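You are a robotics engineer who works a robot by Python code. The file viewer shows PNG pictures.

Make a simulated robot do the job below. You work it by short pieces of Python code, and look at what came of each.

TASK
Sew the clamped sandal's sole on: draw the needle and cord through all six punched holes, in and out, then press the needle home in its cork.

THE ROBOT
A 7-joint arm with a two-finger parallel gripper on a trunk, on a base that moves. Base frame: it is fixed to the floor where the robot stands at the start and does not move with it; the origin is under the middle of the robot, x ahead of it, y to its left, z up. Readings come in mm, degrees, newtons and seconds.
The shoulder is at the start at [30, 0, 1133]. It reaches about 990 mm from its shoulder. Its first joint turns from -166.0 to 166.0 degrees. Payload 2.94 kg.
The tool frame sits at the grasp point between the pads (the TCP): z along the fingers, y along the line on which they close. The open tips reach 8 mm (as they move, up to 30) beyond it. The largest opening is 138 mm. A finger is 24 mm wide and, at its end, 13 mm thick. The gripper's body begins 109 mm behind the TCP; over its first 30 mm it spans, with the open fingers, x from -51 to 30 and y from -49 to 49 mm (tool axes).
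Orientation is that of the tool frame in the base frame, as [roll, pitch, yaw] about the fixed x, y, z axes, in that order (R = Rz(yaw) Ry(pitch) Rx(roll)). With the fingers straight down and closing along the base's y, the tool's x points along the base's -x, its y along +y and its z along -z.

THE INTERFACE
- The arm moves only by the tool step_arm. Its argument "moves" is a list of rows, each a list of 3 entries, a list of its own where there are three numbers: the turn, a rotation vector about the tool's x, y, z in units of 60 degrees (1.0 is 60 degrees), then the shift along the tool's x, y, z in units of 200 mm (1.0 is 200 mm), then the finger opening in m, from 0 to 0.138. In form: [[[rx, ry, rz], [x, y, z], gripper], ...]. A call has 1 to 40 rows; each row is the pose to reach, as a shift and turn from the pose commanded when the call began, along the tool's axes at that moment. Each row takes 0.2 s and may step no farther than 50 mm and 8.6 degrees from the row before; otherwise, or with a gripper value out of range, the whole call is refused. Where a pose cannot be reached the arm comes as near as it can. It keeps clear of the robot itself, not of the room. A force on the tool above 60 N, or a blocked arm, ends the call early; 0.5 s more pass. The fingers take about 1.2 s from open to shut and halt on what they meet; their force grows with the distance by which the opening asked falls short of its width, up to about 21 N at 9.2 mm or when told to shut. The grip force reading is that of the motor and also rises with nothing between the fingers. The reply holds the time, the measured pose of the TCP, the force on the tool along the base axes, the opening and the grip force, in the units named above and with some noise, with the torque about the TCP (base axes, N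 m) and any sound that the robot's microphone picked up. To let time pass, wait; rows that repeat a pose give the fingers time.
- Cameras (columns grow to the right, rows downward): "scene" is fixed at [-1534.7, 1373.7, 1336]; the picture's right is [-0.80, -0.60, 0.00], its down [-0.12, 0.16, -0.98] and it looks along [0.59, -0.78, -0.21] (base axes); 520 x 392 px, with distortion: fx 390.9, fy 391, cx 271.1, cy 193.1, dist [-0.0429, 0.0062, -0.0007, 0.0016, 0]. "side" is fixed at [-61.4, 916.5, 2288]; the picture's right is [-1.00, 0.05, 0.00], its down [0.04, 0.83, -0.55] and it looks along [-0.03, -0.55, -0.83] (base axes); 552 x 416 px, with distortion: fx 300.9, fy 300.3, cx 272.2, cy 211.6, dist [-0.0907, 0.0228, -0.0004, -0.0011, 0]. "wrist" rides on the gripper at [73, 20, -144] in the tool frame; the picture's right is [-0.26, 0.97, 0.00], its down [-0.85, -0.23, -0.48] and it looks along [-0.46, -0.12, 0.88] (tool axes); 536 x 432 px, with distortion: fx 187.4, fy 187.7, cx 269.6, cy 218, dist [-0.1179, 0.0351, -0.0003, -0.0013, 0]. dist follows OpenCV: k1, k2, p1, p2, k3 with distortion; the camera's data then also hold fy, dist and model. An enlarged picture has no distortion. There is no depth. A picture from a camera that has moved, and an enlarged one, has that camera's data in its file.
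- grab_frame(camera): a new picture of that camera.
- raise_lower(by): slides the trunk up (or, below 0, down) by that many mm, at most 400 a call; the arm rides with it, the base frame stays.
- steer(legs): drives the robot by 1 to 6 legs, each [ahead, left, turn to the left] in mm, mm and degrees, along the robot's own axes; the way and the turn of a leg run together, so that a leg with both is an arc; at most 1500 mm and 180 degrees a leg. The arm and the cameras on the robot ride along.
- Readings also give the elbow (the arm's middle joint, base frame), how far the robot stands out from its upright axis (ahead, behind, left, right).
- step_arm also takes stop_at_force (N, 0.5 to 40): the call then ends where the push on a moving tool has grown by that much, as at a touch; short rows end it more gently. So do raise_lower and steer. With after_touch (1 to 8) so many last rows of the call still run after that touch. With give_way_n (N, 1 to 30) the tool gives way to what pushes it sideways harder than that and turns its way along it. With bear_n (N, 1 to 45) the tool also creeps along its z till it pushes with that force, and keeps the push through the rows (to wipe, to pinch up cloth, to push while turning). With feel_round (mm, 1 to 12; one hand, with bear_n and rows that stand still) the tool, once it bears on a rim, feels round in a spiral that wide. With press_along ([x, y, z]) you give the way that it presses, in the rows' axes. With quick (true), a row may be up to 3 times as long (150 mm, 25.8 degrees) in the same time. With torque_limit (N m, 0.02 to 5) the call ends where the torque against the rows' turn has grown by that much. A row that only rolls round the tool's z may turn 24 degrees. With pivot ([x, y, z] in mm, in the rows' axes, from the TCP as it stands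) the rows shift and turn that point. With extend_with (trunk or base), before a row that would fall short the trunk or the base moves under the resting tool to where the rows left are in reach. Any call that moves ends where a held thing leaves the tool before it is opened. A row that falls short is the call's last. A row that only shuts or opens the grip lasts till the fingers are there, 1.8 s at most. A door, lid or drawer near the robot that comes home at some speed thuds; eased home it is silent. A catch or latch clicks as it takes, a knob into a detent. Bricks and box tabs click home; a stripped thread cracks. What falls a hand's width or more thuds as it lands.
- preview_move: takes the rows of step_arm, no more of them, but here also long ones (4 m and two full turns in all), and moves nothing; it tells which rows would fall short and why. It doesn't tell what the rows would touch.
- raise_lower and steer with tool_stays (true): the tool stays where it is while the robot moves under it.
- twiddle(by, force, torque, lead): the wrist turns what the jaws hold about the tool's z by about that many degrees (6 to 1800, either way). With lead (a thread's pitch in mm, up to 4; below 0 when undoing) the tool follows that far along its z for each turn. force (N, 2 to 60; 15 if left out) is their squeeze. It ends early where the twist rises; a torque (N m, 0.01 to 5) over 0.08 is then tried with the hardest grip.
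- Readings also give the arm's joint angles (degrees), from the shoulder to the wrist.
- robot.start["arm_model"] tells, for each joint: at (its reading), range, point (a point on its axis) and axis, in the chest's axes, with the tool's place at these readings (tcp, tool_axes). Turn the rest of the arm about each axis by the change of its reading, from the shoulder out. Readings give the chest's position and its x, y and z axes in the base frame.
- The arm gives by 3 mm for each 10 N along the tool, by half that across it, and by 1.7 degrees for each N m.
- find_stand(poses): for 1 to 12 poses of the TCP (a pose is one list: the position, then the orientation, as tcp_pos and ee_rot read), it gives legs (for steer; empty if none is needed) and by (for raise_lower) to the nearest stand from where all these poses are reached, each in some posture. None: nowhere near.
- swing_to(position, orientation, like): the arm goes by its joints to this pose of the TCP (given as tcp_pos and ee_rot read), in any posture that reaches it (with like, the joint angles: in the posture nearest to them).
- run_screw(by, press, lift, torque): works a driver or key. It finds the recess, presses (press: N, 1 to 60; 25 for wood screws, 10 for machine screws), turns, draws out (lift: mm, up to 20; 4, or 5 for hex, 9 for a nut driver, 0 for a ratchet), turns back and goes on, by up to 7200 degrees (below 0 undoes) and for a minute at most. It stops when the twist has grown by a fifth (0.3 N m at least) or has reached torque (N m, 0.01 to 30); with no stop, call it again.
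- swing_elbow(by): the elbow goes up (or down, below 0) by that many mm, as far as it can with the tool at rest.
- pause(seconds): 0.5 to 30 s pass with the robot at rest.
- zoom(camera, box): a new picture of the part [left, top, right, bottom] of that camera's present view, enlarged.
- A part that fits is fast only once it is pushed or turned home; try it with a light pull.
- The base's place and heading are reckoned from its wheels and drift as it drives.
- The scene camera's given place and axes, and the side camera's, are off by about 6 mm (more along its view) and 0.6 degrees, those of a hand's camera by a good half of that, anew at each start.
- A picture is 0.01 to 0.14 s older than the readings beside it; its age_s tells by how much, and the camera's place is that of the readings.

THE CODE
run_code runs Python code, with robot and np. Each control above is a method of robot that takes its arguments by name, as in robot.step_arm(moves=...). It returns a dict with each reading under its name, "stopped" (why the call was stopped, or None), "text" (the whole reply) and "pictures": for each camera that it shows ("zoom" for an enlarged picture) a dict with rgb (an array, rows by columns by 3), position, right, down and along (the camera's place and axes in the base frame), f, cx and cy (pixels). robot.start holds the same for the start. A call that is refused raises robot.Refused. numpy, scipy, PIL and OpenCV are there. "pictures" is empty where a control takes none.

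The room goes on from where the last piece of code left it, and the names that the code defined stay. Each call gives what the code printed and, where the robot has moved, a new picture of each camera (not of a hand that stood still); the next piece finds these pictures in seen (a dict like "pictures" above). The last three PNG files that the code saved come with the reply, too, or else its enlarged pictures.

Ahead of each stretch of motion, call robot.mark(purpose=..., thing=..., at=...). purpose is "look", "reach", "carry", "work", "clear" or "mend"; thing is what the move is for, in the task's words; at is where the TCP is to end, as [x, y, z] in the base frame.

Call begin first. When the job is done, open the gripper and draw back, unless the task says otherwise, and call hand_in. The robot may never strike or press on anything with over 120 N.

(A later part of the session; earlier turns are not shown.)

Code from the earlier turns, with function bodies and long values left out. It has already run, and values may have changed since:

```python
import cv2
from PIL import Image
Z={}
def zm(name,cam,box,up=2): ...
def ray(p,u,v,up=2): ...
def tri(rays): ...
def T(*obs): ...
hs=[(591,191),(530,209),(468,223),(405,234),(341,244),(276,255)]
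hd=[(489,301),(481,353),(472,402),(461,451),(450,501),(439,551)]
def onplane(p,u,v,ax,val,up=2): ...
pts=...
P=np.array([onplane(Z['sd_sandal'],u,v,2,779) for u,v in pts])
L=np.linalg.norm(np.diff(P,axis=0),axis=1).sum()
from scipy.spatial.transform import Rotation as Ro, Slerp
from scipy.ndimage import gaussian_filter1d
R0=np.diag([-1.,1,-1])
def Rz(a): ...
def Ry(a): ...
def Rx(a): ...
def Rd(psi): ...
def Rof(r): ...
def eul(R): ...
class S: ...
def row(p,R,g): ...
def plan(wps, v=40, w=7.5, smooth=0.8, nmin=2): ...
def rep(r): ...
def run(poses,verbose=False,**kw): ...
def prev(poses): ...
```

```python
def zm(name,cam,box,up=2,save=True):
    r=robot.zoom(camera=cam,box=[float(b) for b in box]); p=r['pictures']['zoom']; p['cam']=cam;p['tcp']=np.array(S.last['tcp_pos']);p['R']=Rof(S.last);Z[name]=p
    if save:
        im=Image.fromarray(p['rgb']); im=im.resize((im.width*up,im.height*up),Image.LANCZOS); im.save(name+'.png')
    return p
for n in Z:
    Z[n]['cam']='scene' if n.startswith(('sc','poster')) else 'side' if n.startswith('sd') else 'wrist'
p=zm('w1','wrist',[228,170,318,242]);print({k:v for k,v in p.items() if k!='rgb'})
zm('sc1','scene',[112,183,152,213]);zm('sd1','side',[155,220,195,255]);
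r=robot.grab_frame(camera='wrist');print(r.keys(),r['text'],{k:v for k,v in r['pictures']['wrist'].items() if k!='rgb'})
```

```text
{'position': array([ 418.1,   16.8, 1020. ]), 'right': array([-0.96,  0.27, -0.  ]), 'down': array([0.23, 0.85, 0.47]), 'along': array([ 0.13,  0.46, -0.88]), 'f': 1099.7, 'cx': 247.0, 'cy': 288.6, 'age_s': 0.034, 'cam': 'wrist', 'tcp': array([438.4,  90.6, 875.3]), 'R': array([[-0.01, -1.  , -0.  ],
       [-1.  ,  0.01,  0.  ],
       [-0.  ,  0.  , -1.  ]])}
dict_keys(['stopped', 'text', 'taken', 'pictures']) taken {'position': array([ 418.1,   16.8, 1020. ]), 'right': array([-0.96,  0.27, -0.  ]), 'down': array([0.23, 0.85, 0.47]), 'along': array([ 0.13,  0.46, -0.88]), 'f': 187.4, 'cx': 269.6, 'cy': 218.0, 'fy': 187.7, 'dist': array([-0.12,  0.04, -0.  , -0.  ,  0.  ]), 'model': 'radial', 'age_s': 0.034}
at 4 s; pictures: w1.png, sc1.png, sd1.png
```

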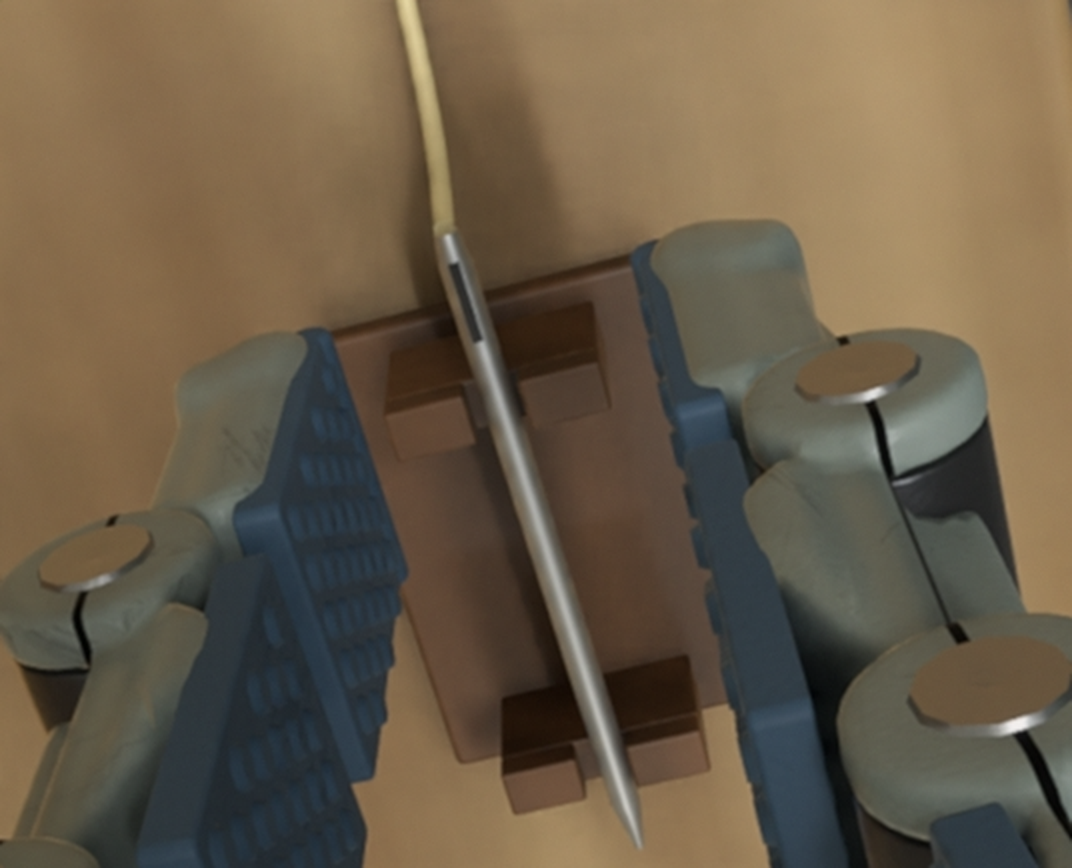

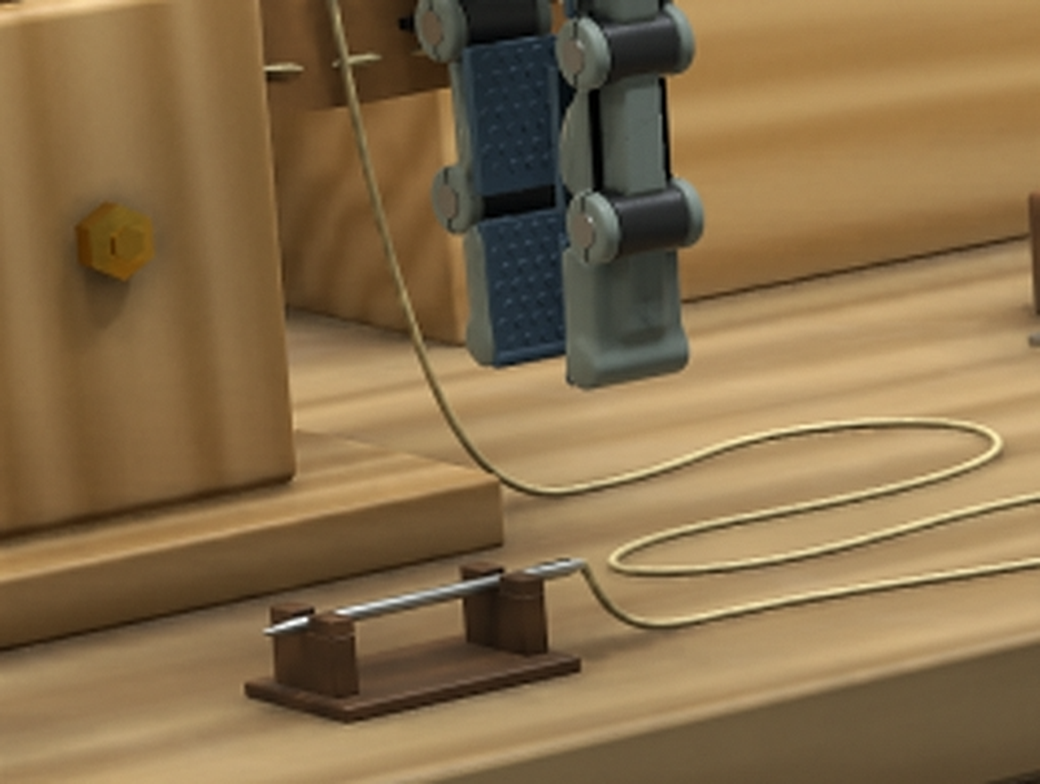

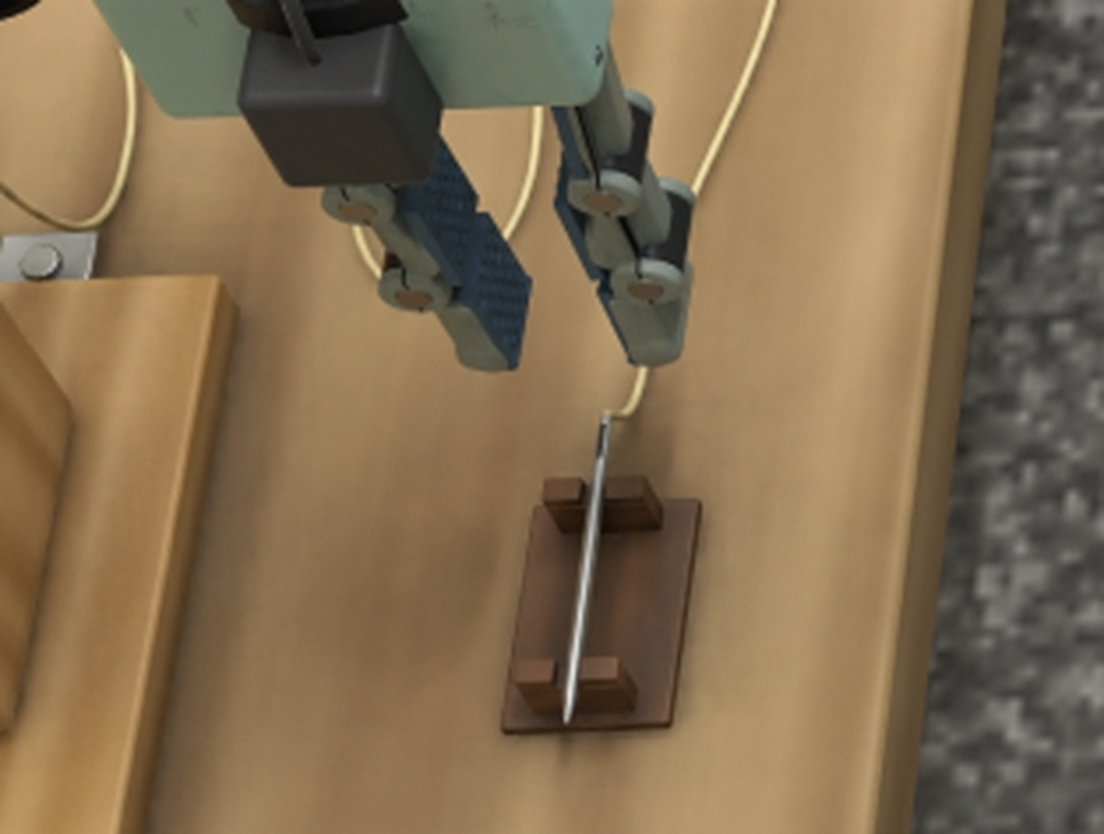

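```python
zm('w1cork','wrist',[246,260,306,308]);zm('w1holes','wrist',[0,300,110,390]);zm('w1clamp','wrist',[80,160,230,345]);
```

```text
at 4 s; pictures: w1cork.png, w1holes.png, w1clamp.png
```

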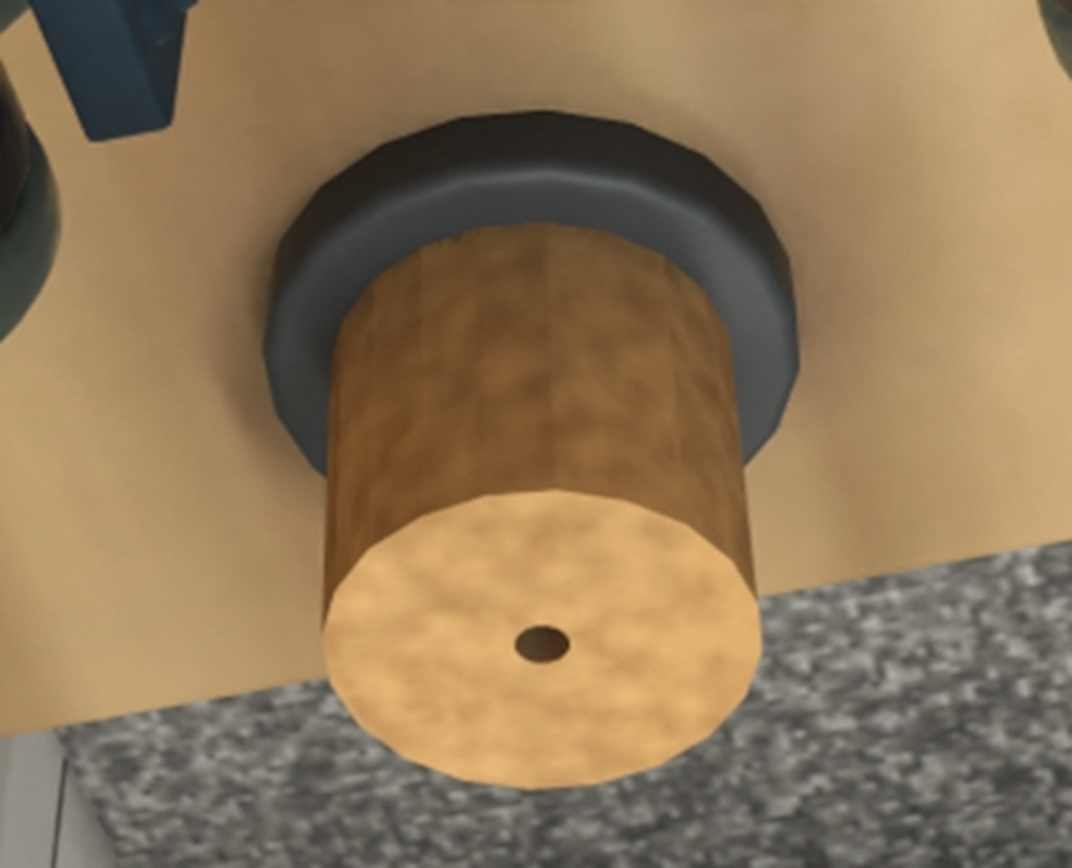

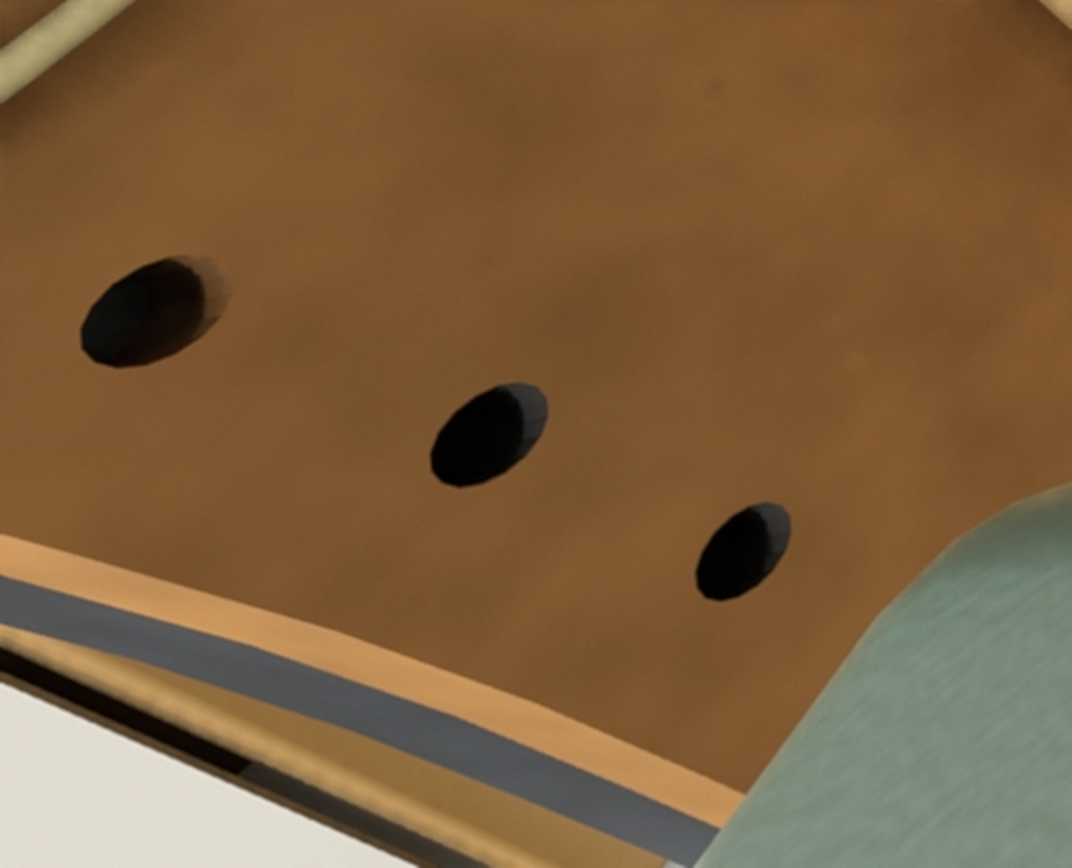

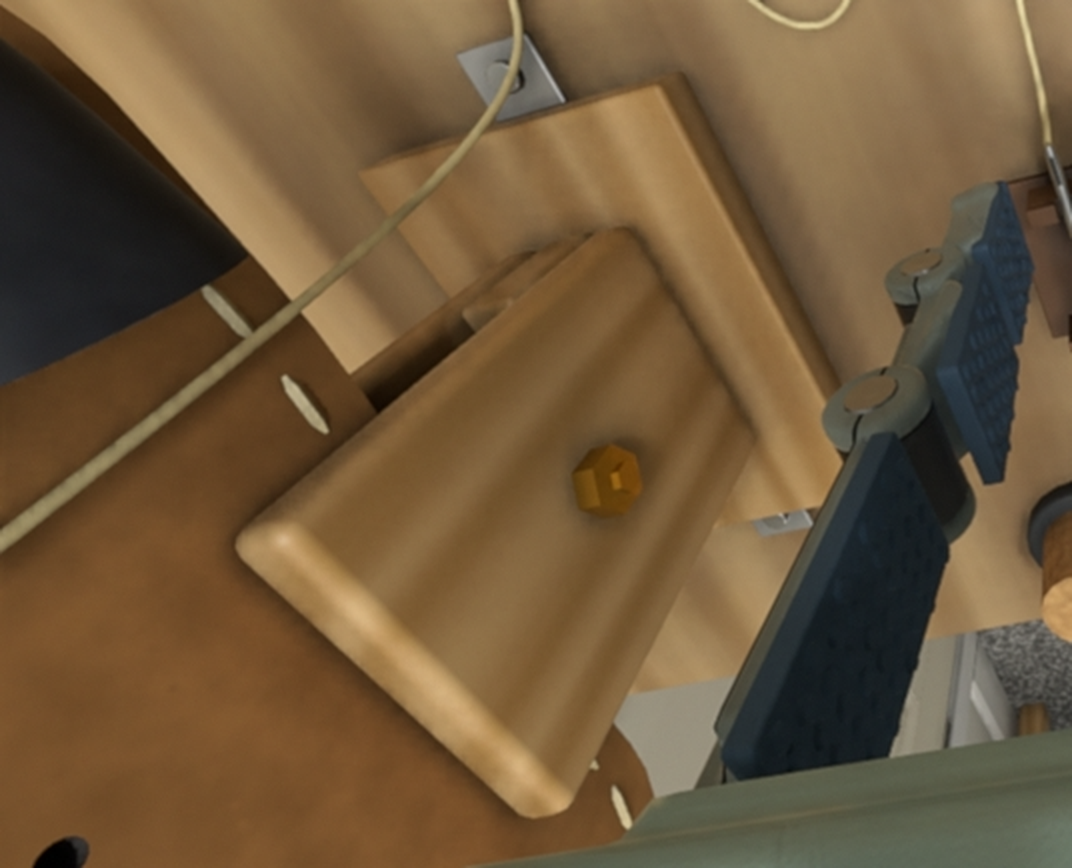

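```python
from scipy.optimize import least_squares
for n in ['wr_needle','wr_sole','f0','f0L','f0R']:
    Z[n]['tcp']=np.array(robot.start['tcp_pos']);Z[n]['R']=Rof(robot.start);Z[n]['stop']=0
for n in ['w1','sc1','sd1','w1cork','w1holes','w1clamp']: Z[n]['stop']=1
for n in ['f0','w1']:
    p=Z[n];print(p['R'].T@(p['position']-p['tcp']),[np.round(p['R'].T@p[k],4).tolist() for k in('right','down','along')])
OBS=[]  # (picture, landmark, u, v, sigma px(2x), signs or None)
def ob(pic,lm,u,v,s=2.,sg=None): OBS.append((pic,lm,u,v,s,sg))
for i,(a,b) in enumerate(zip(hs,hd)): ob('sc_sandal','h%d'%(i+1),*a,1);ob('sd_sandal','h%d'%(i+1),*b,1)
for i,uv in zip((1,2,3),((156,311),(489,435),(743,551))): ob('w1holes','h%d'%i,*uv,3)
ob('wr_sole','h6',651,528);ob('wr_sole','h5',464,567)
for lm,a,b,c,d in [('tip0',(628,446),(567,357),(424,406),(641,848)),('eye0',(912,385),(598,106),(99,493),(445,233))]:
    ob('sc_needle',lm,*a);ob('sd_needle',lm,*b);ob('wr_needle',lm,*c,3);ob('w1',lm,*d,3)
ob('sc_needle','cork',224,414,1);ob('sd_needle','cork',391,616,1);ob('wr_needle','cork',848,448,1.5);ob('w1cork','cork',542,644,1.5)
# tool-fixed marks
ob('w1','T_d25',96,557,2,(1,-1));ob('w1','T_d25',857,370,2,(1,1));ob('sd1','T_d25',413,297,1.5,(-1,-1));ob('sd1','T_d25',646,289,1.5,(-1,1));ob('sc1','T_d25',449,203,2,(-1,-1));ob('sc1','T_d25',583,231,2,(-1,1))
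ob('w1','T_m25',995,684,4,(1,1));ob('w1clamp','T_m25',870,393,2,(1,-1));ob('sd1','T_m25',356,209,1.5,(-1,-1));ob('sd1','T_m25',603,201,1.5,(-1,1));ob('sc1','T_m25',431,27,2,(-1,-1));ob('sc1','T_m25',572,56,2,(-1,1))
ob('f0L','T_d138',236,584,3,(1,-1));ob('f0R','T_d138',775,340,3,(1,1))
ob('f0','T_m138',76,508,1.5,(1,-1));ob('f0','T_m138',976,319,1.5,(1,1))
ob('w1','T_p25',328,331,5,(1,-1));ob('w1','T_p25',408,578,5,(-1,-1));ob('w1','T_p25',633,252,5,(1,1));ob('sd1','T_p25',517,368,3,(-1,-1));ob('sd1','T_p25',629,362,3,(-1,1));ob('sc1','T_p25',500,367,3,(-1,-1))
CAL={'scene':np.zeros(6),'side':np.zeros(6),'wrist':np.zeros(6)};LM={};STP={}
LM.update({'T_d25':np.array([14,22,-10.]),'T_m25':np.array([14,22,-50.]),'T_d138':np.array([14,80,-30.]),'T_m138':np.array([14,80,-70.]),'T_p25':np.array([12,12,30.])})
def rv(x): return cv2.Rodrigues(np.radians(np.asarray(x,float)))[0]
def tpose(p,stp=None):
    d=(STP if stp is None else stp).get(p.get('stop'),np.zeros(6));return p['tcp']+d[:3],rv(d[3:])@p['R']
def campose(p,cal=None,stp=None):
    c=(CAL if cal is None else cal)[p['cam']];A=np.stack([p['right'],p['down'],p['along']],1);o=np.array(p['position'],float)
    if p['cam']=='wrist':
        t,R=tpose(p,stp);return t+R@(p['R'].T@(o-p['tcp'])+c[:3]),R@rv(c[3:])@p['R'].T@A
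    return o+A@c[:3],rv(c[3:])@A
def proj(p,X,cp=None,up=2):
    o,A=cp or campose(p);q=np.linalg.solve(A,np.asarray(X,float)-o)
    return (np.array([q[0]/q[2]*p['f']+p['cx'],q[1]/q[2]*p['f']+p['cy']])+0.5)*up-0.5
def ray(p,u,v,up=2):
    u=(u+0.5)/up-0.5; v=(v+0.5)/up-0.5;o,A=campose(p)
    d=A@[(u-p['cx'])/p['f'],(v-p['cy'])/p['f'],1];return o,d/np.linalg.norm(d)
EXTRA=[]
def BA(show=True):
    names=sorted({o[1] for o in OBS});stops=sorted({Z[o[0]]['stop'] for o in OBS if 'stop' in Z[o[0]]})
    for n in names:
        if n not in LM: LM[n]=tri([ray(Z[o[0]],o[2],o[3]) for o in OBS if o[1]==n])[0]
    x0=np.concatenate([CAL[k] for k in('scene','side','wrist')]+[STP.get(s,np.zeros(6)) for s in stops]+[LM[n] for n in names])
    def un(x):
        cal=dict(scene=x[:6],side=x[6:12],wrist=x[12:18]);stp={s:x[18+6*i:24+6*i] for i,s in enumerate(stops)};k=18+6*len(stops)
        return cal,stp,{n:x[k+3*i:k+3*i+3] for i,n in enumerate(names)}
    def f(x):
        cal,stp,lm=un(x);res=[];cps={n:campose(Z[n],cal,stp) for n in {o[0] for o in OBS}}
        for pic,n,u,v,s,sg in OBS:
            X=lm[n]
            if sg: t,R=tpose(Z[pic],stp);X=t+R@(X*[sg[0],sg[1],1])
            res.append((proj(Z[pic],X,cps[pic])-[u,v])/s)
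        for k in('scene','side'):res.append(cal[k]/[5,5,9,.5,.5,.5])
        res.append(cal['wrist']/[3,3,3,.3,.3,.3])
        for s in stops:res.append(stp[s]/[.3,.3,.3,.08,.08,.08])
        for e in EXTRA:res.append(np.atleast_1d(e(lm)))
        return np.concatenate(res)
    so=least_squares(f,x0,loss='soft_l1',f_scale=2);cal,stp,lm=un(so.x);CAL.update(cal);STP.update(stp);LM.update(lm)
    sd=un(np.sqrt(np.diag(np.linalg.pinv(so.jac.T@so.jac))))
    if show:
        for k in cal:print(k,cal[k],'+-',sd[0][k])
        for s in stops:print('stop',s,stp[s])
        for n in names:print(n,lm[n],'+-',sd[2][n])
    r=so.fun[:2*len(OBS)].reshape(-1,2);print('rms',np.sqrt((r**2).mean()),[(o[0],o[1],np.round(e*o[4],1).tolist()) for o,e in zip(OBS,r) if np.abs(e).max()>2])
BA()
```

```text
[  74.15   19.85 -144.14] [[-0.262, 0.9651, 0.0019], [-0.848, -0.2293, -0.478], [-0.4609, -0.1269, 0.8784]]
[  73.69   20.04 -144.79] [[-0.2602, 0.9655, 0.0021], [-0.8506, -0.228, -0.4738], [-0.4569, -0.125, 0.8806]]
scene [-0.66 -0.56 -0.94 -0.1   0.03  0.21] +- [4.36 4.38 6.1  0.14 0.14 0.11]
side [-2.35 -0.13 -6.85  0.05 -0.09  0.02] +- [4.24 4.27 4.47 0.14 0.14 0.14]
wrist [ 0.41 -1.38  0.85  0.04 -0.    0.05] +- [0.34 0.23 2.79 0.07 0.09 0.07]
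stop 0 [-0.01 -0.   -0.03 -0.02  0.    0.  ]
stop 1 [ 0.   -0.    0.02  0.   -0.02  0.02]
T_d138 [ 14.83  81.   -33.58] +- [0.51 0.64 2.92]
T_d25 [13.26 26.58 -9.91] +- [0.25 0.13 2.81]
T_m138 [ 15.26  81.44 -73.26] +- [0.75 0.93 2.9 ]
T_m25 [ 13.38  27.61 -50.3 ] +- [0.33 0.17 2.78]
T_p25 [11.95 12.98 26.25] +- [0.26 0.22 2.86]
cork [475.41 258.62 821.07] +- [0.48 0.57 2.85]
eye0 [445.14  89.11 801.06] +- [0.43 0.43 2.9 ]
h1 [586.14  77.75 964.06] +- [0.64 0.46 2.85]
h2 [586.32  98.66 961.33] +- [0.62 0.47 2.85]
h3 [586.33 119.41 959.76] +- [0.61 0.48 2.85]
h4 [586.42 140.24 959.02] +- [0.7  0.59 2.87]
h5 [586.6  161.02 958.58] +- [0.54 0.54 2.85]
h6 [586.64 181.88 958.17] +- [0.55 0.56 2.85]
tip0 [444.1  170.57 800.45] +- [0.47 0.51 2.87]
rms 0.3936040052911913 []
at 4 s; pictures: none, as the robot has not moved
```

```python
print([onplane(Z['w1'],u,v,2,803) for u,v in((386,414),(464,388),(517,378),(599,353))])
robot.mark(purpose='reach',thing='needle',at=[445,95,818])
pg=[444.7,94.5,817.8]
r=run(plan([([444.7,94.3,845],Rd(91),20),(pg,Rd(91),16,12)],v=18,smooth=0.6))
zm('w2','wrist',[228,170,318,242]);zm('sc2','scene',[112,183,152,213]);zm('sd2','side',[155,220,195,255]);
for n in('w2','sc2','sd2'):Z[n]['stop']=2
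```

```text
[array([456.73, 106.44, 803.  ]), array([447.83, 105.76, 803.  ]), array([442.07, 106.15, 803.  ]), array([432.95, 105.7 , 803.  ])]
t 6.0 tcp [451.8, 95.2, 826.6] rot [-178.7, 0.1, -89.2] F [8.0, -1.2, 18.6] Tq [0.18, -0.24, -0.04] w 18.4 3.8 stop None
   q [4.5, 39.1, 20.4, 117.3, -29.0, 27.1, -53.2] base [2.7, 2.3, -0.3] chest [0.3, 0.1, 1131.1] cmd [444.7  94.5 817.8]
    ["joints allow a turn about the tool's z of: [300.0, -150.0]"]
at 6 s; pictures: scene, wrist, side, w2.png, sc2.png, sd2.png
```

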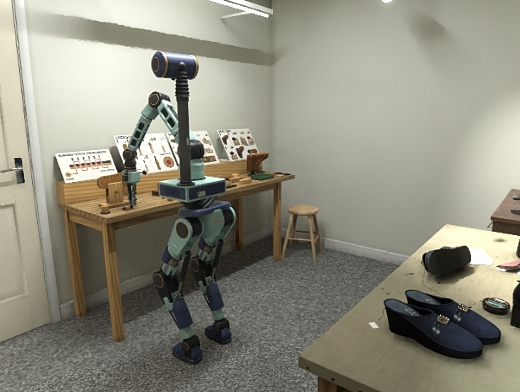

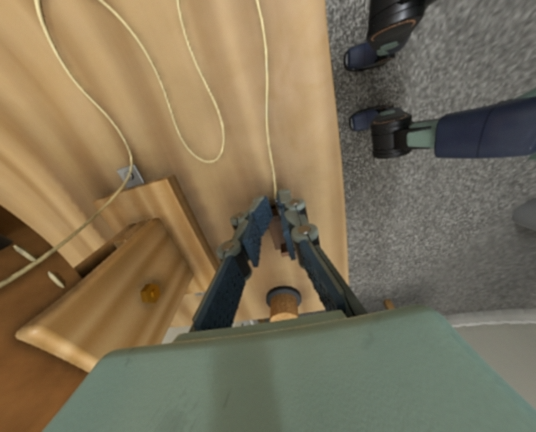

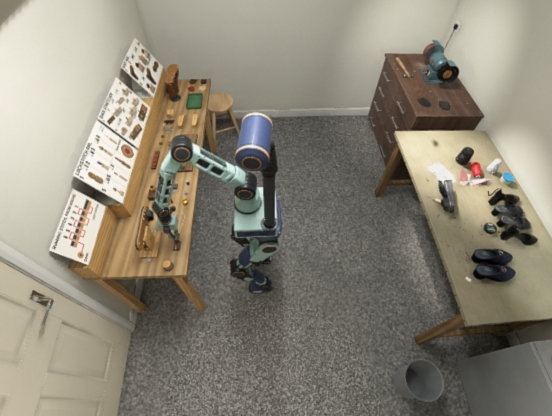

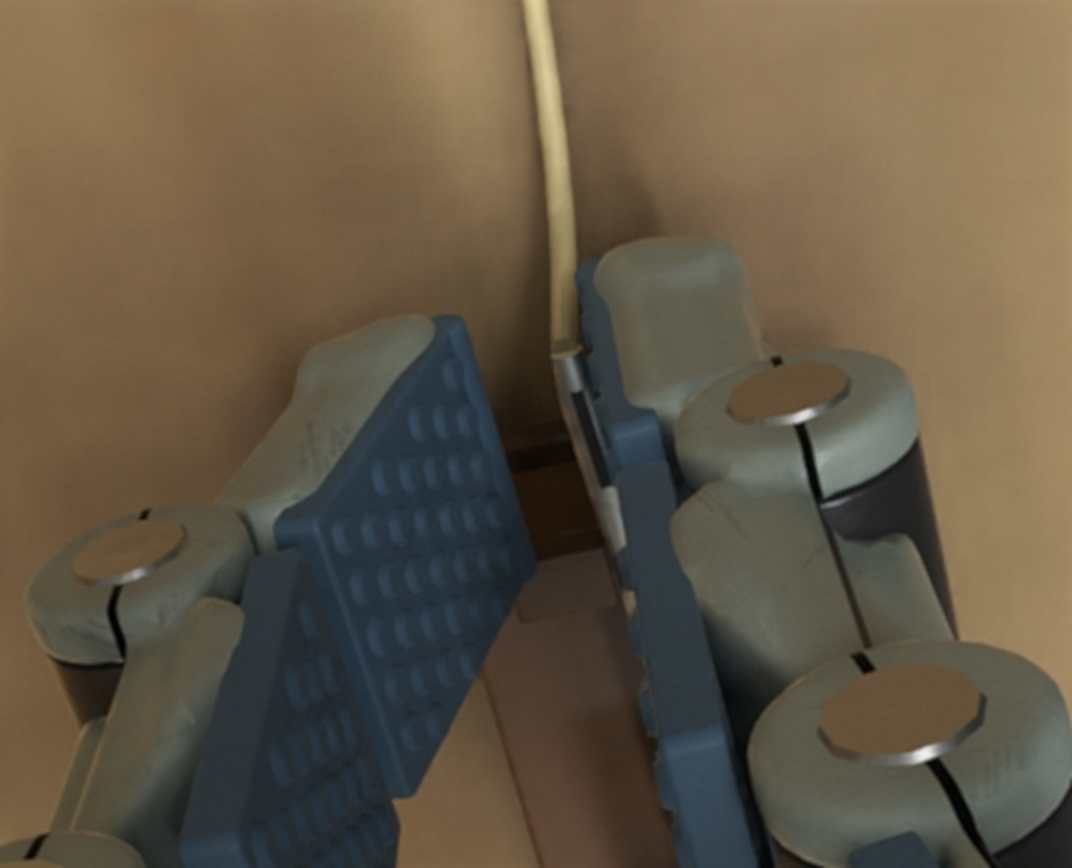

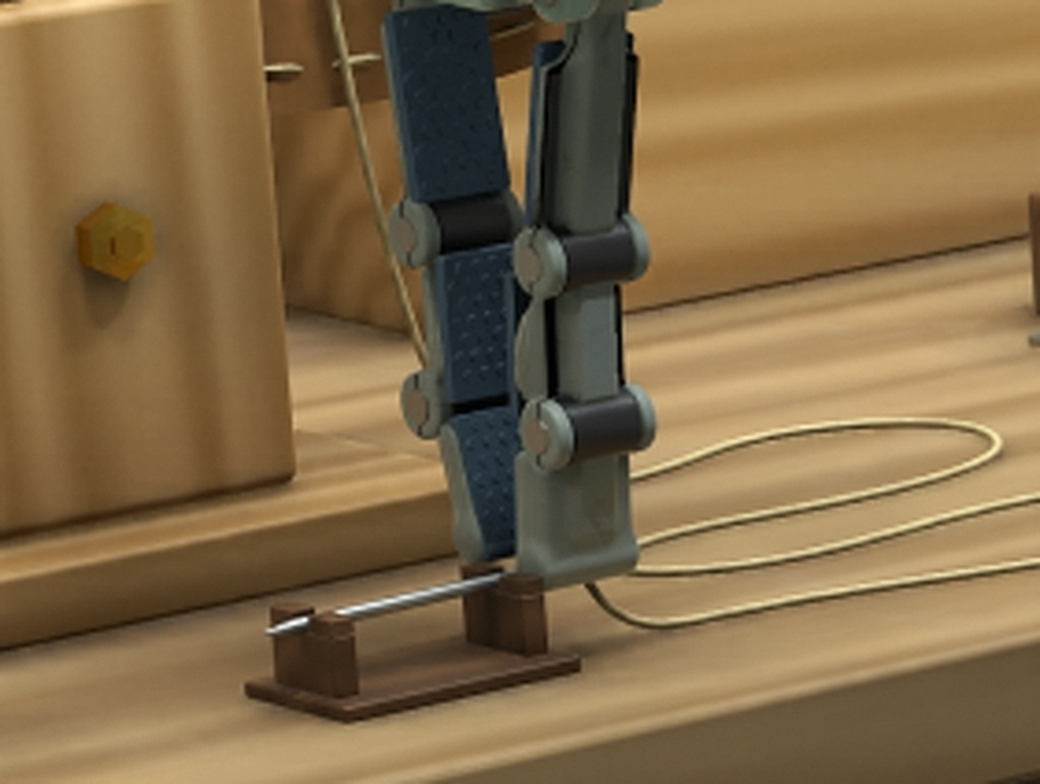

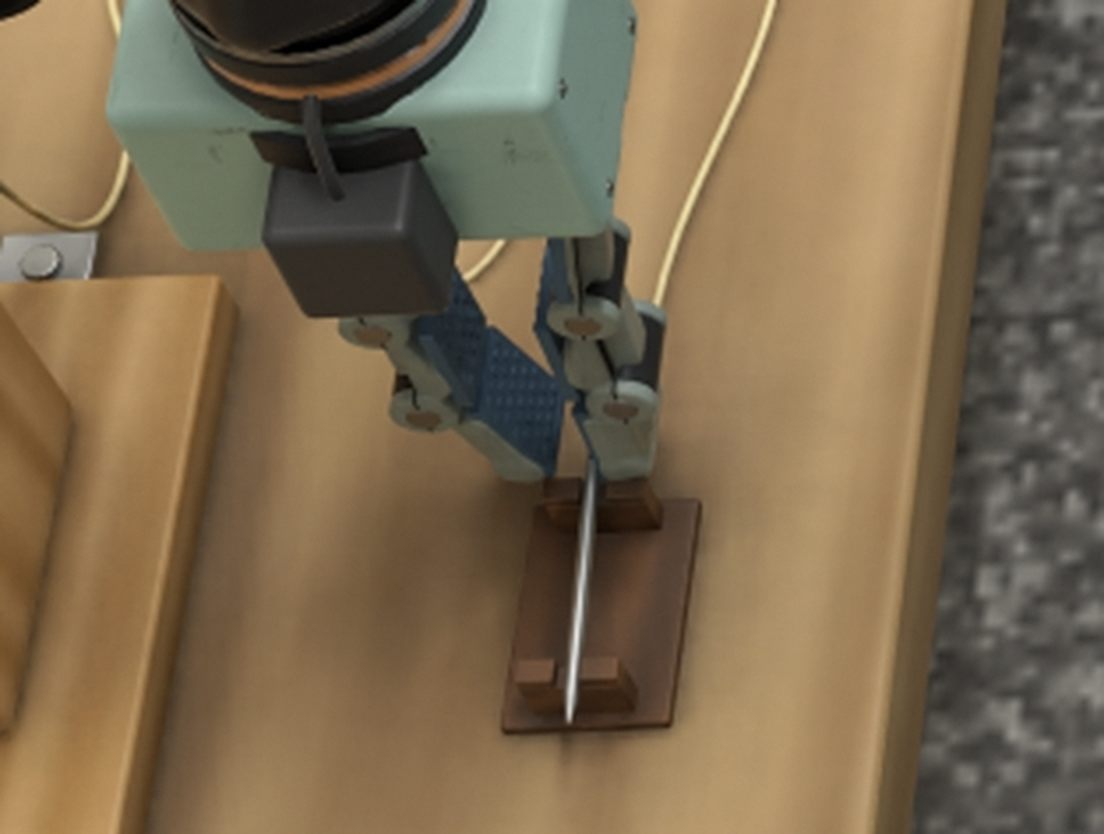

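```python
robot.mark(purpose='mend',thing='needle',at=[445,91.4,818])
r=run(plan([([445.3,94,833],Rd(91),18),([445.3,91.4,833],Rd(91),18)],v=12,smooth=0.4))
r=run(plan([([445.3,91.4,818],Rd(91),18)],v=5,smooth=0.3),stop_at_force=5)
zm('w2','wrist',[228,170,318,242]);zm('sc2','scene',[112,183,152,213]);zm('sd2','side',[155,220,195,255]);
for n in('w2','sc2','sd2'):Z[n]['stop']=2
```

```text
t: 6.8
tcp_pos: [444.4, 91.6, 832.9]
ee_rot: [-179.8, 0.0, -89.2]
ft_force: [-0.3, -1.1, -0.2]
torque: [0.02, 0.01, -0.01]
grip_width: 16.9
grip_force: 0.0
joint angles: [5.5, 38.1, 21.4, 118.0, -28.1, 28.6, -54.0]
elbow: [279.4, -13.1, 1396.0]
joints allow a turn about the tool's z of: [300.0, -150.0]
trunk travel left (down, up): [-353.0, 101.0]
robot x, y, heading: [2.5, 2.3, -0.3]
stands out: [497.0, 283.0, 283.0, 283.0]
chest position: [0.5, 0.4, 1130.9]
chest axes: [[1.0, 0.0001, 0.0001], [-0.0001, 1.0, 0.0001], [-0.0001, -0.0001, 1.0]]
stopped in row 3: the held thing left the tool; the commanded pose is now the measured one
t 8.0 tcp [445.9, 92.4, 818.2] rot [-179.8, 0.0, -89.2] F [0.3, 0.2, 0.4] Tq [-0.01, -0.01, -0.03] w 16.9 0.0 stop None
   q [4.4, 40.1, 20.1, 117.5, -29.1, 27.0, -53.2] base [2.6, 2.3, -0.3] chest [0.7, 0.5, 1131.1] cmd [445.3  91.4 818. ]
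    ["joints allow a turn about the tool's z of: [310.0, -150.0]"]
at 8 s; pictures: scene, wrist, side, w2.png, sc2.png, sd2.png
```

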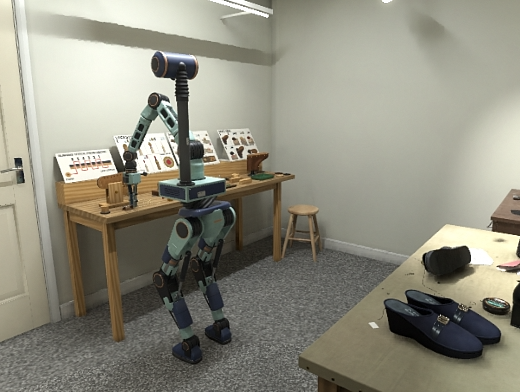

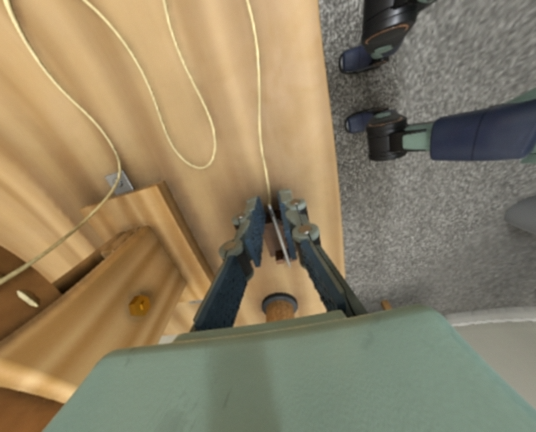

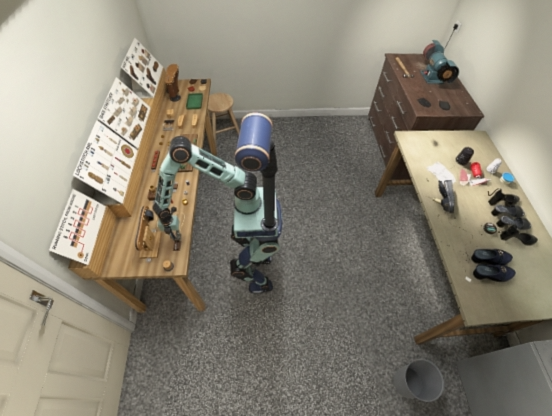

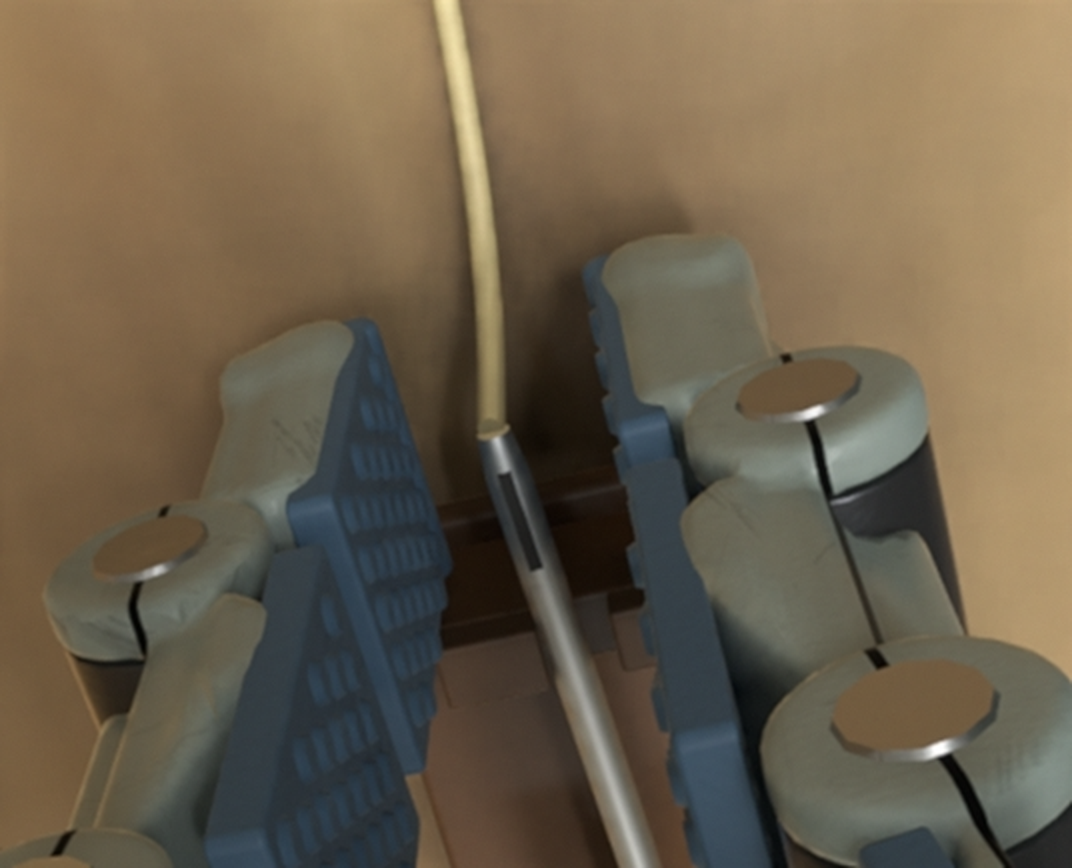

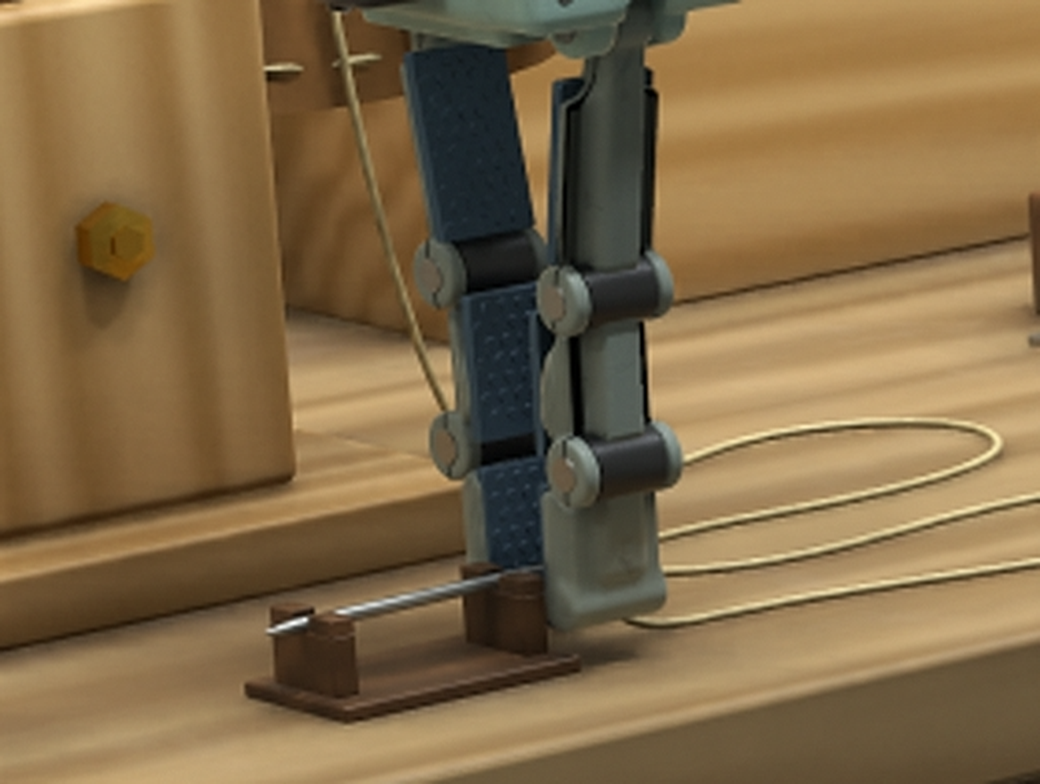

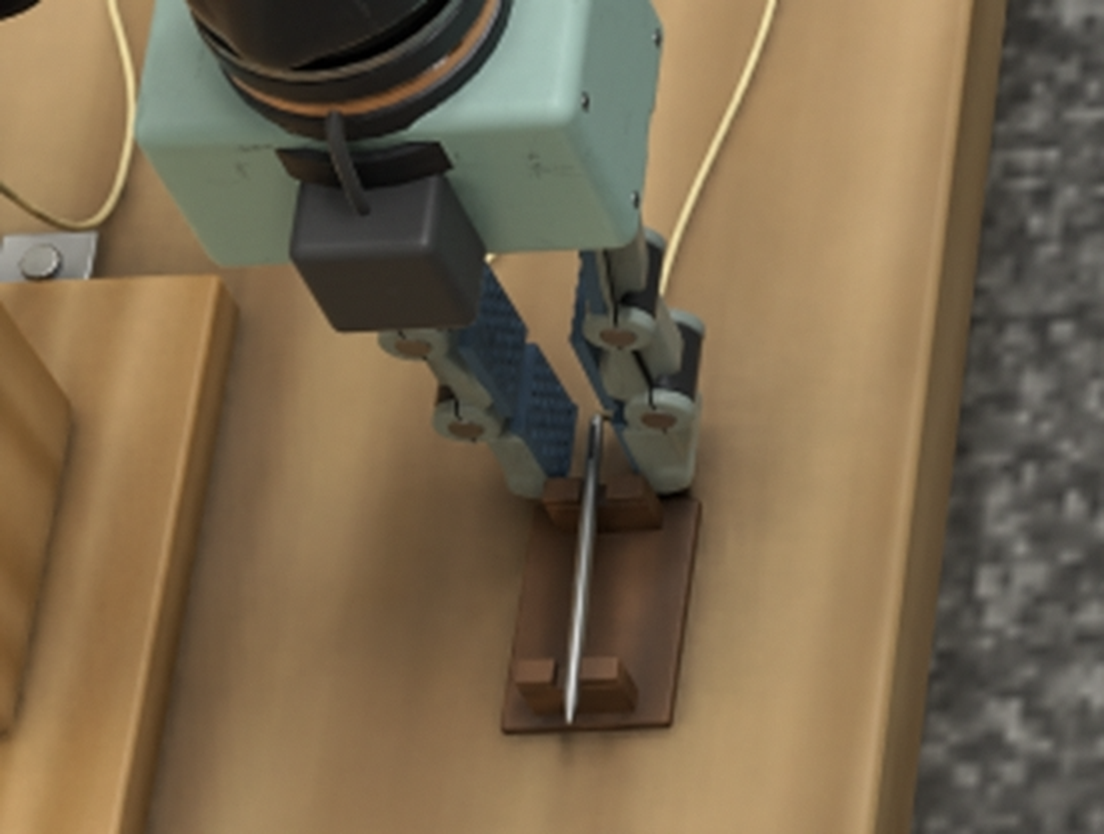

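```python
robot.mark(purpose='reach',thing='needle',at=[445.3,91.4,818])
r=run([(S.p,S.R,0)])
zm('w3','wrist',[228,180,328,280]);zm('sc3','scene',[112,183,152,213]);zm('sd3','side',[155,220,195,255]);
for n in('w3','sc3','sd3'):Z[n]['stop']=3
```

```text
t 8.8 tcp [445.8, 92.3, 817.8] rot [-179.8, 0.0, -89.2] F [-0.4, -1.2, 0.3] Tq [0.03, 0.04, 0.0] w 2.8 17.4 stop None
   q [4.3, 40.1, 20.0, 117.5, -29.2, 26.9, -53.1] base [2.6, 2.3, -0.3] chest [0.7, 0.5, 1131.1] cmd [445.3  91.4 818. ]
    ['mean force: [0.0, 0.2, -0.14]', "joints allow a turn about the tool's z of: [310.0, -150.0]"]
at 10 s; pictures: scene, wrist, side, w3.png, sc3.png, sd3.png
```

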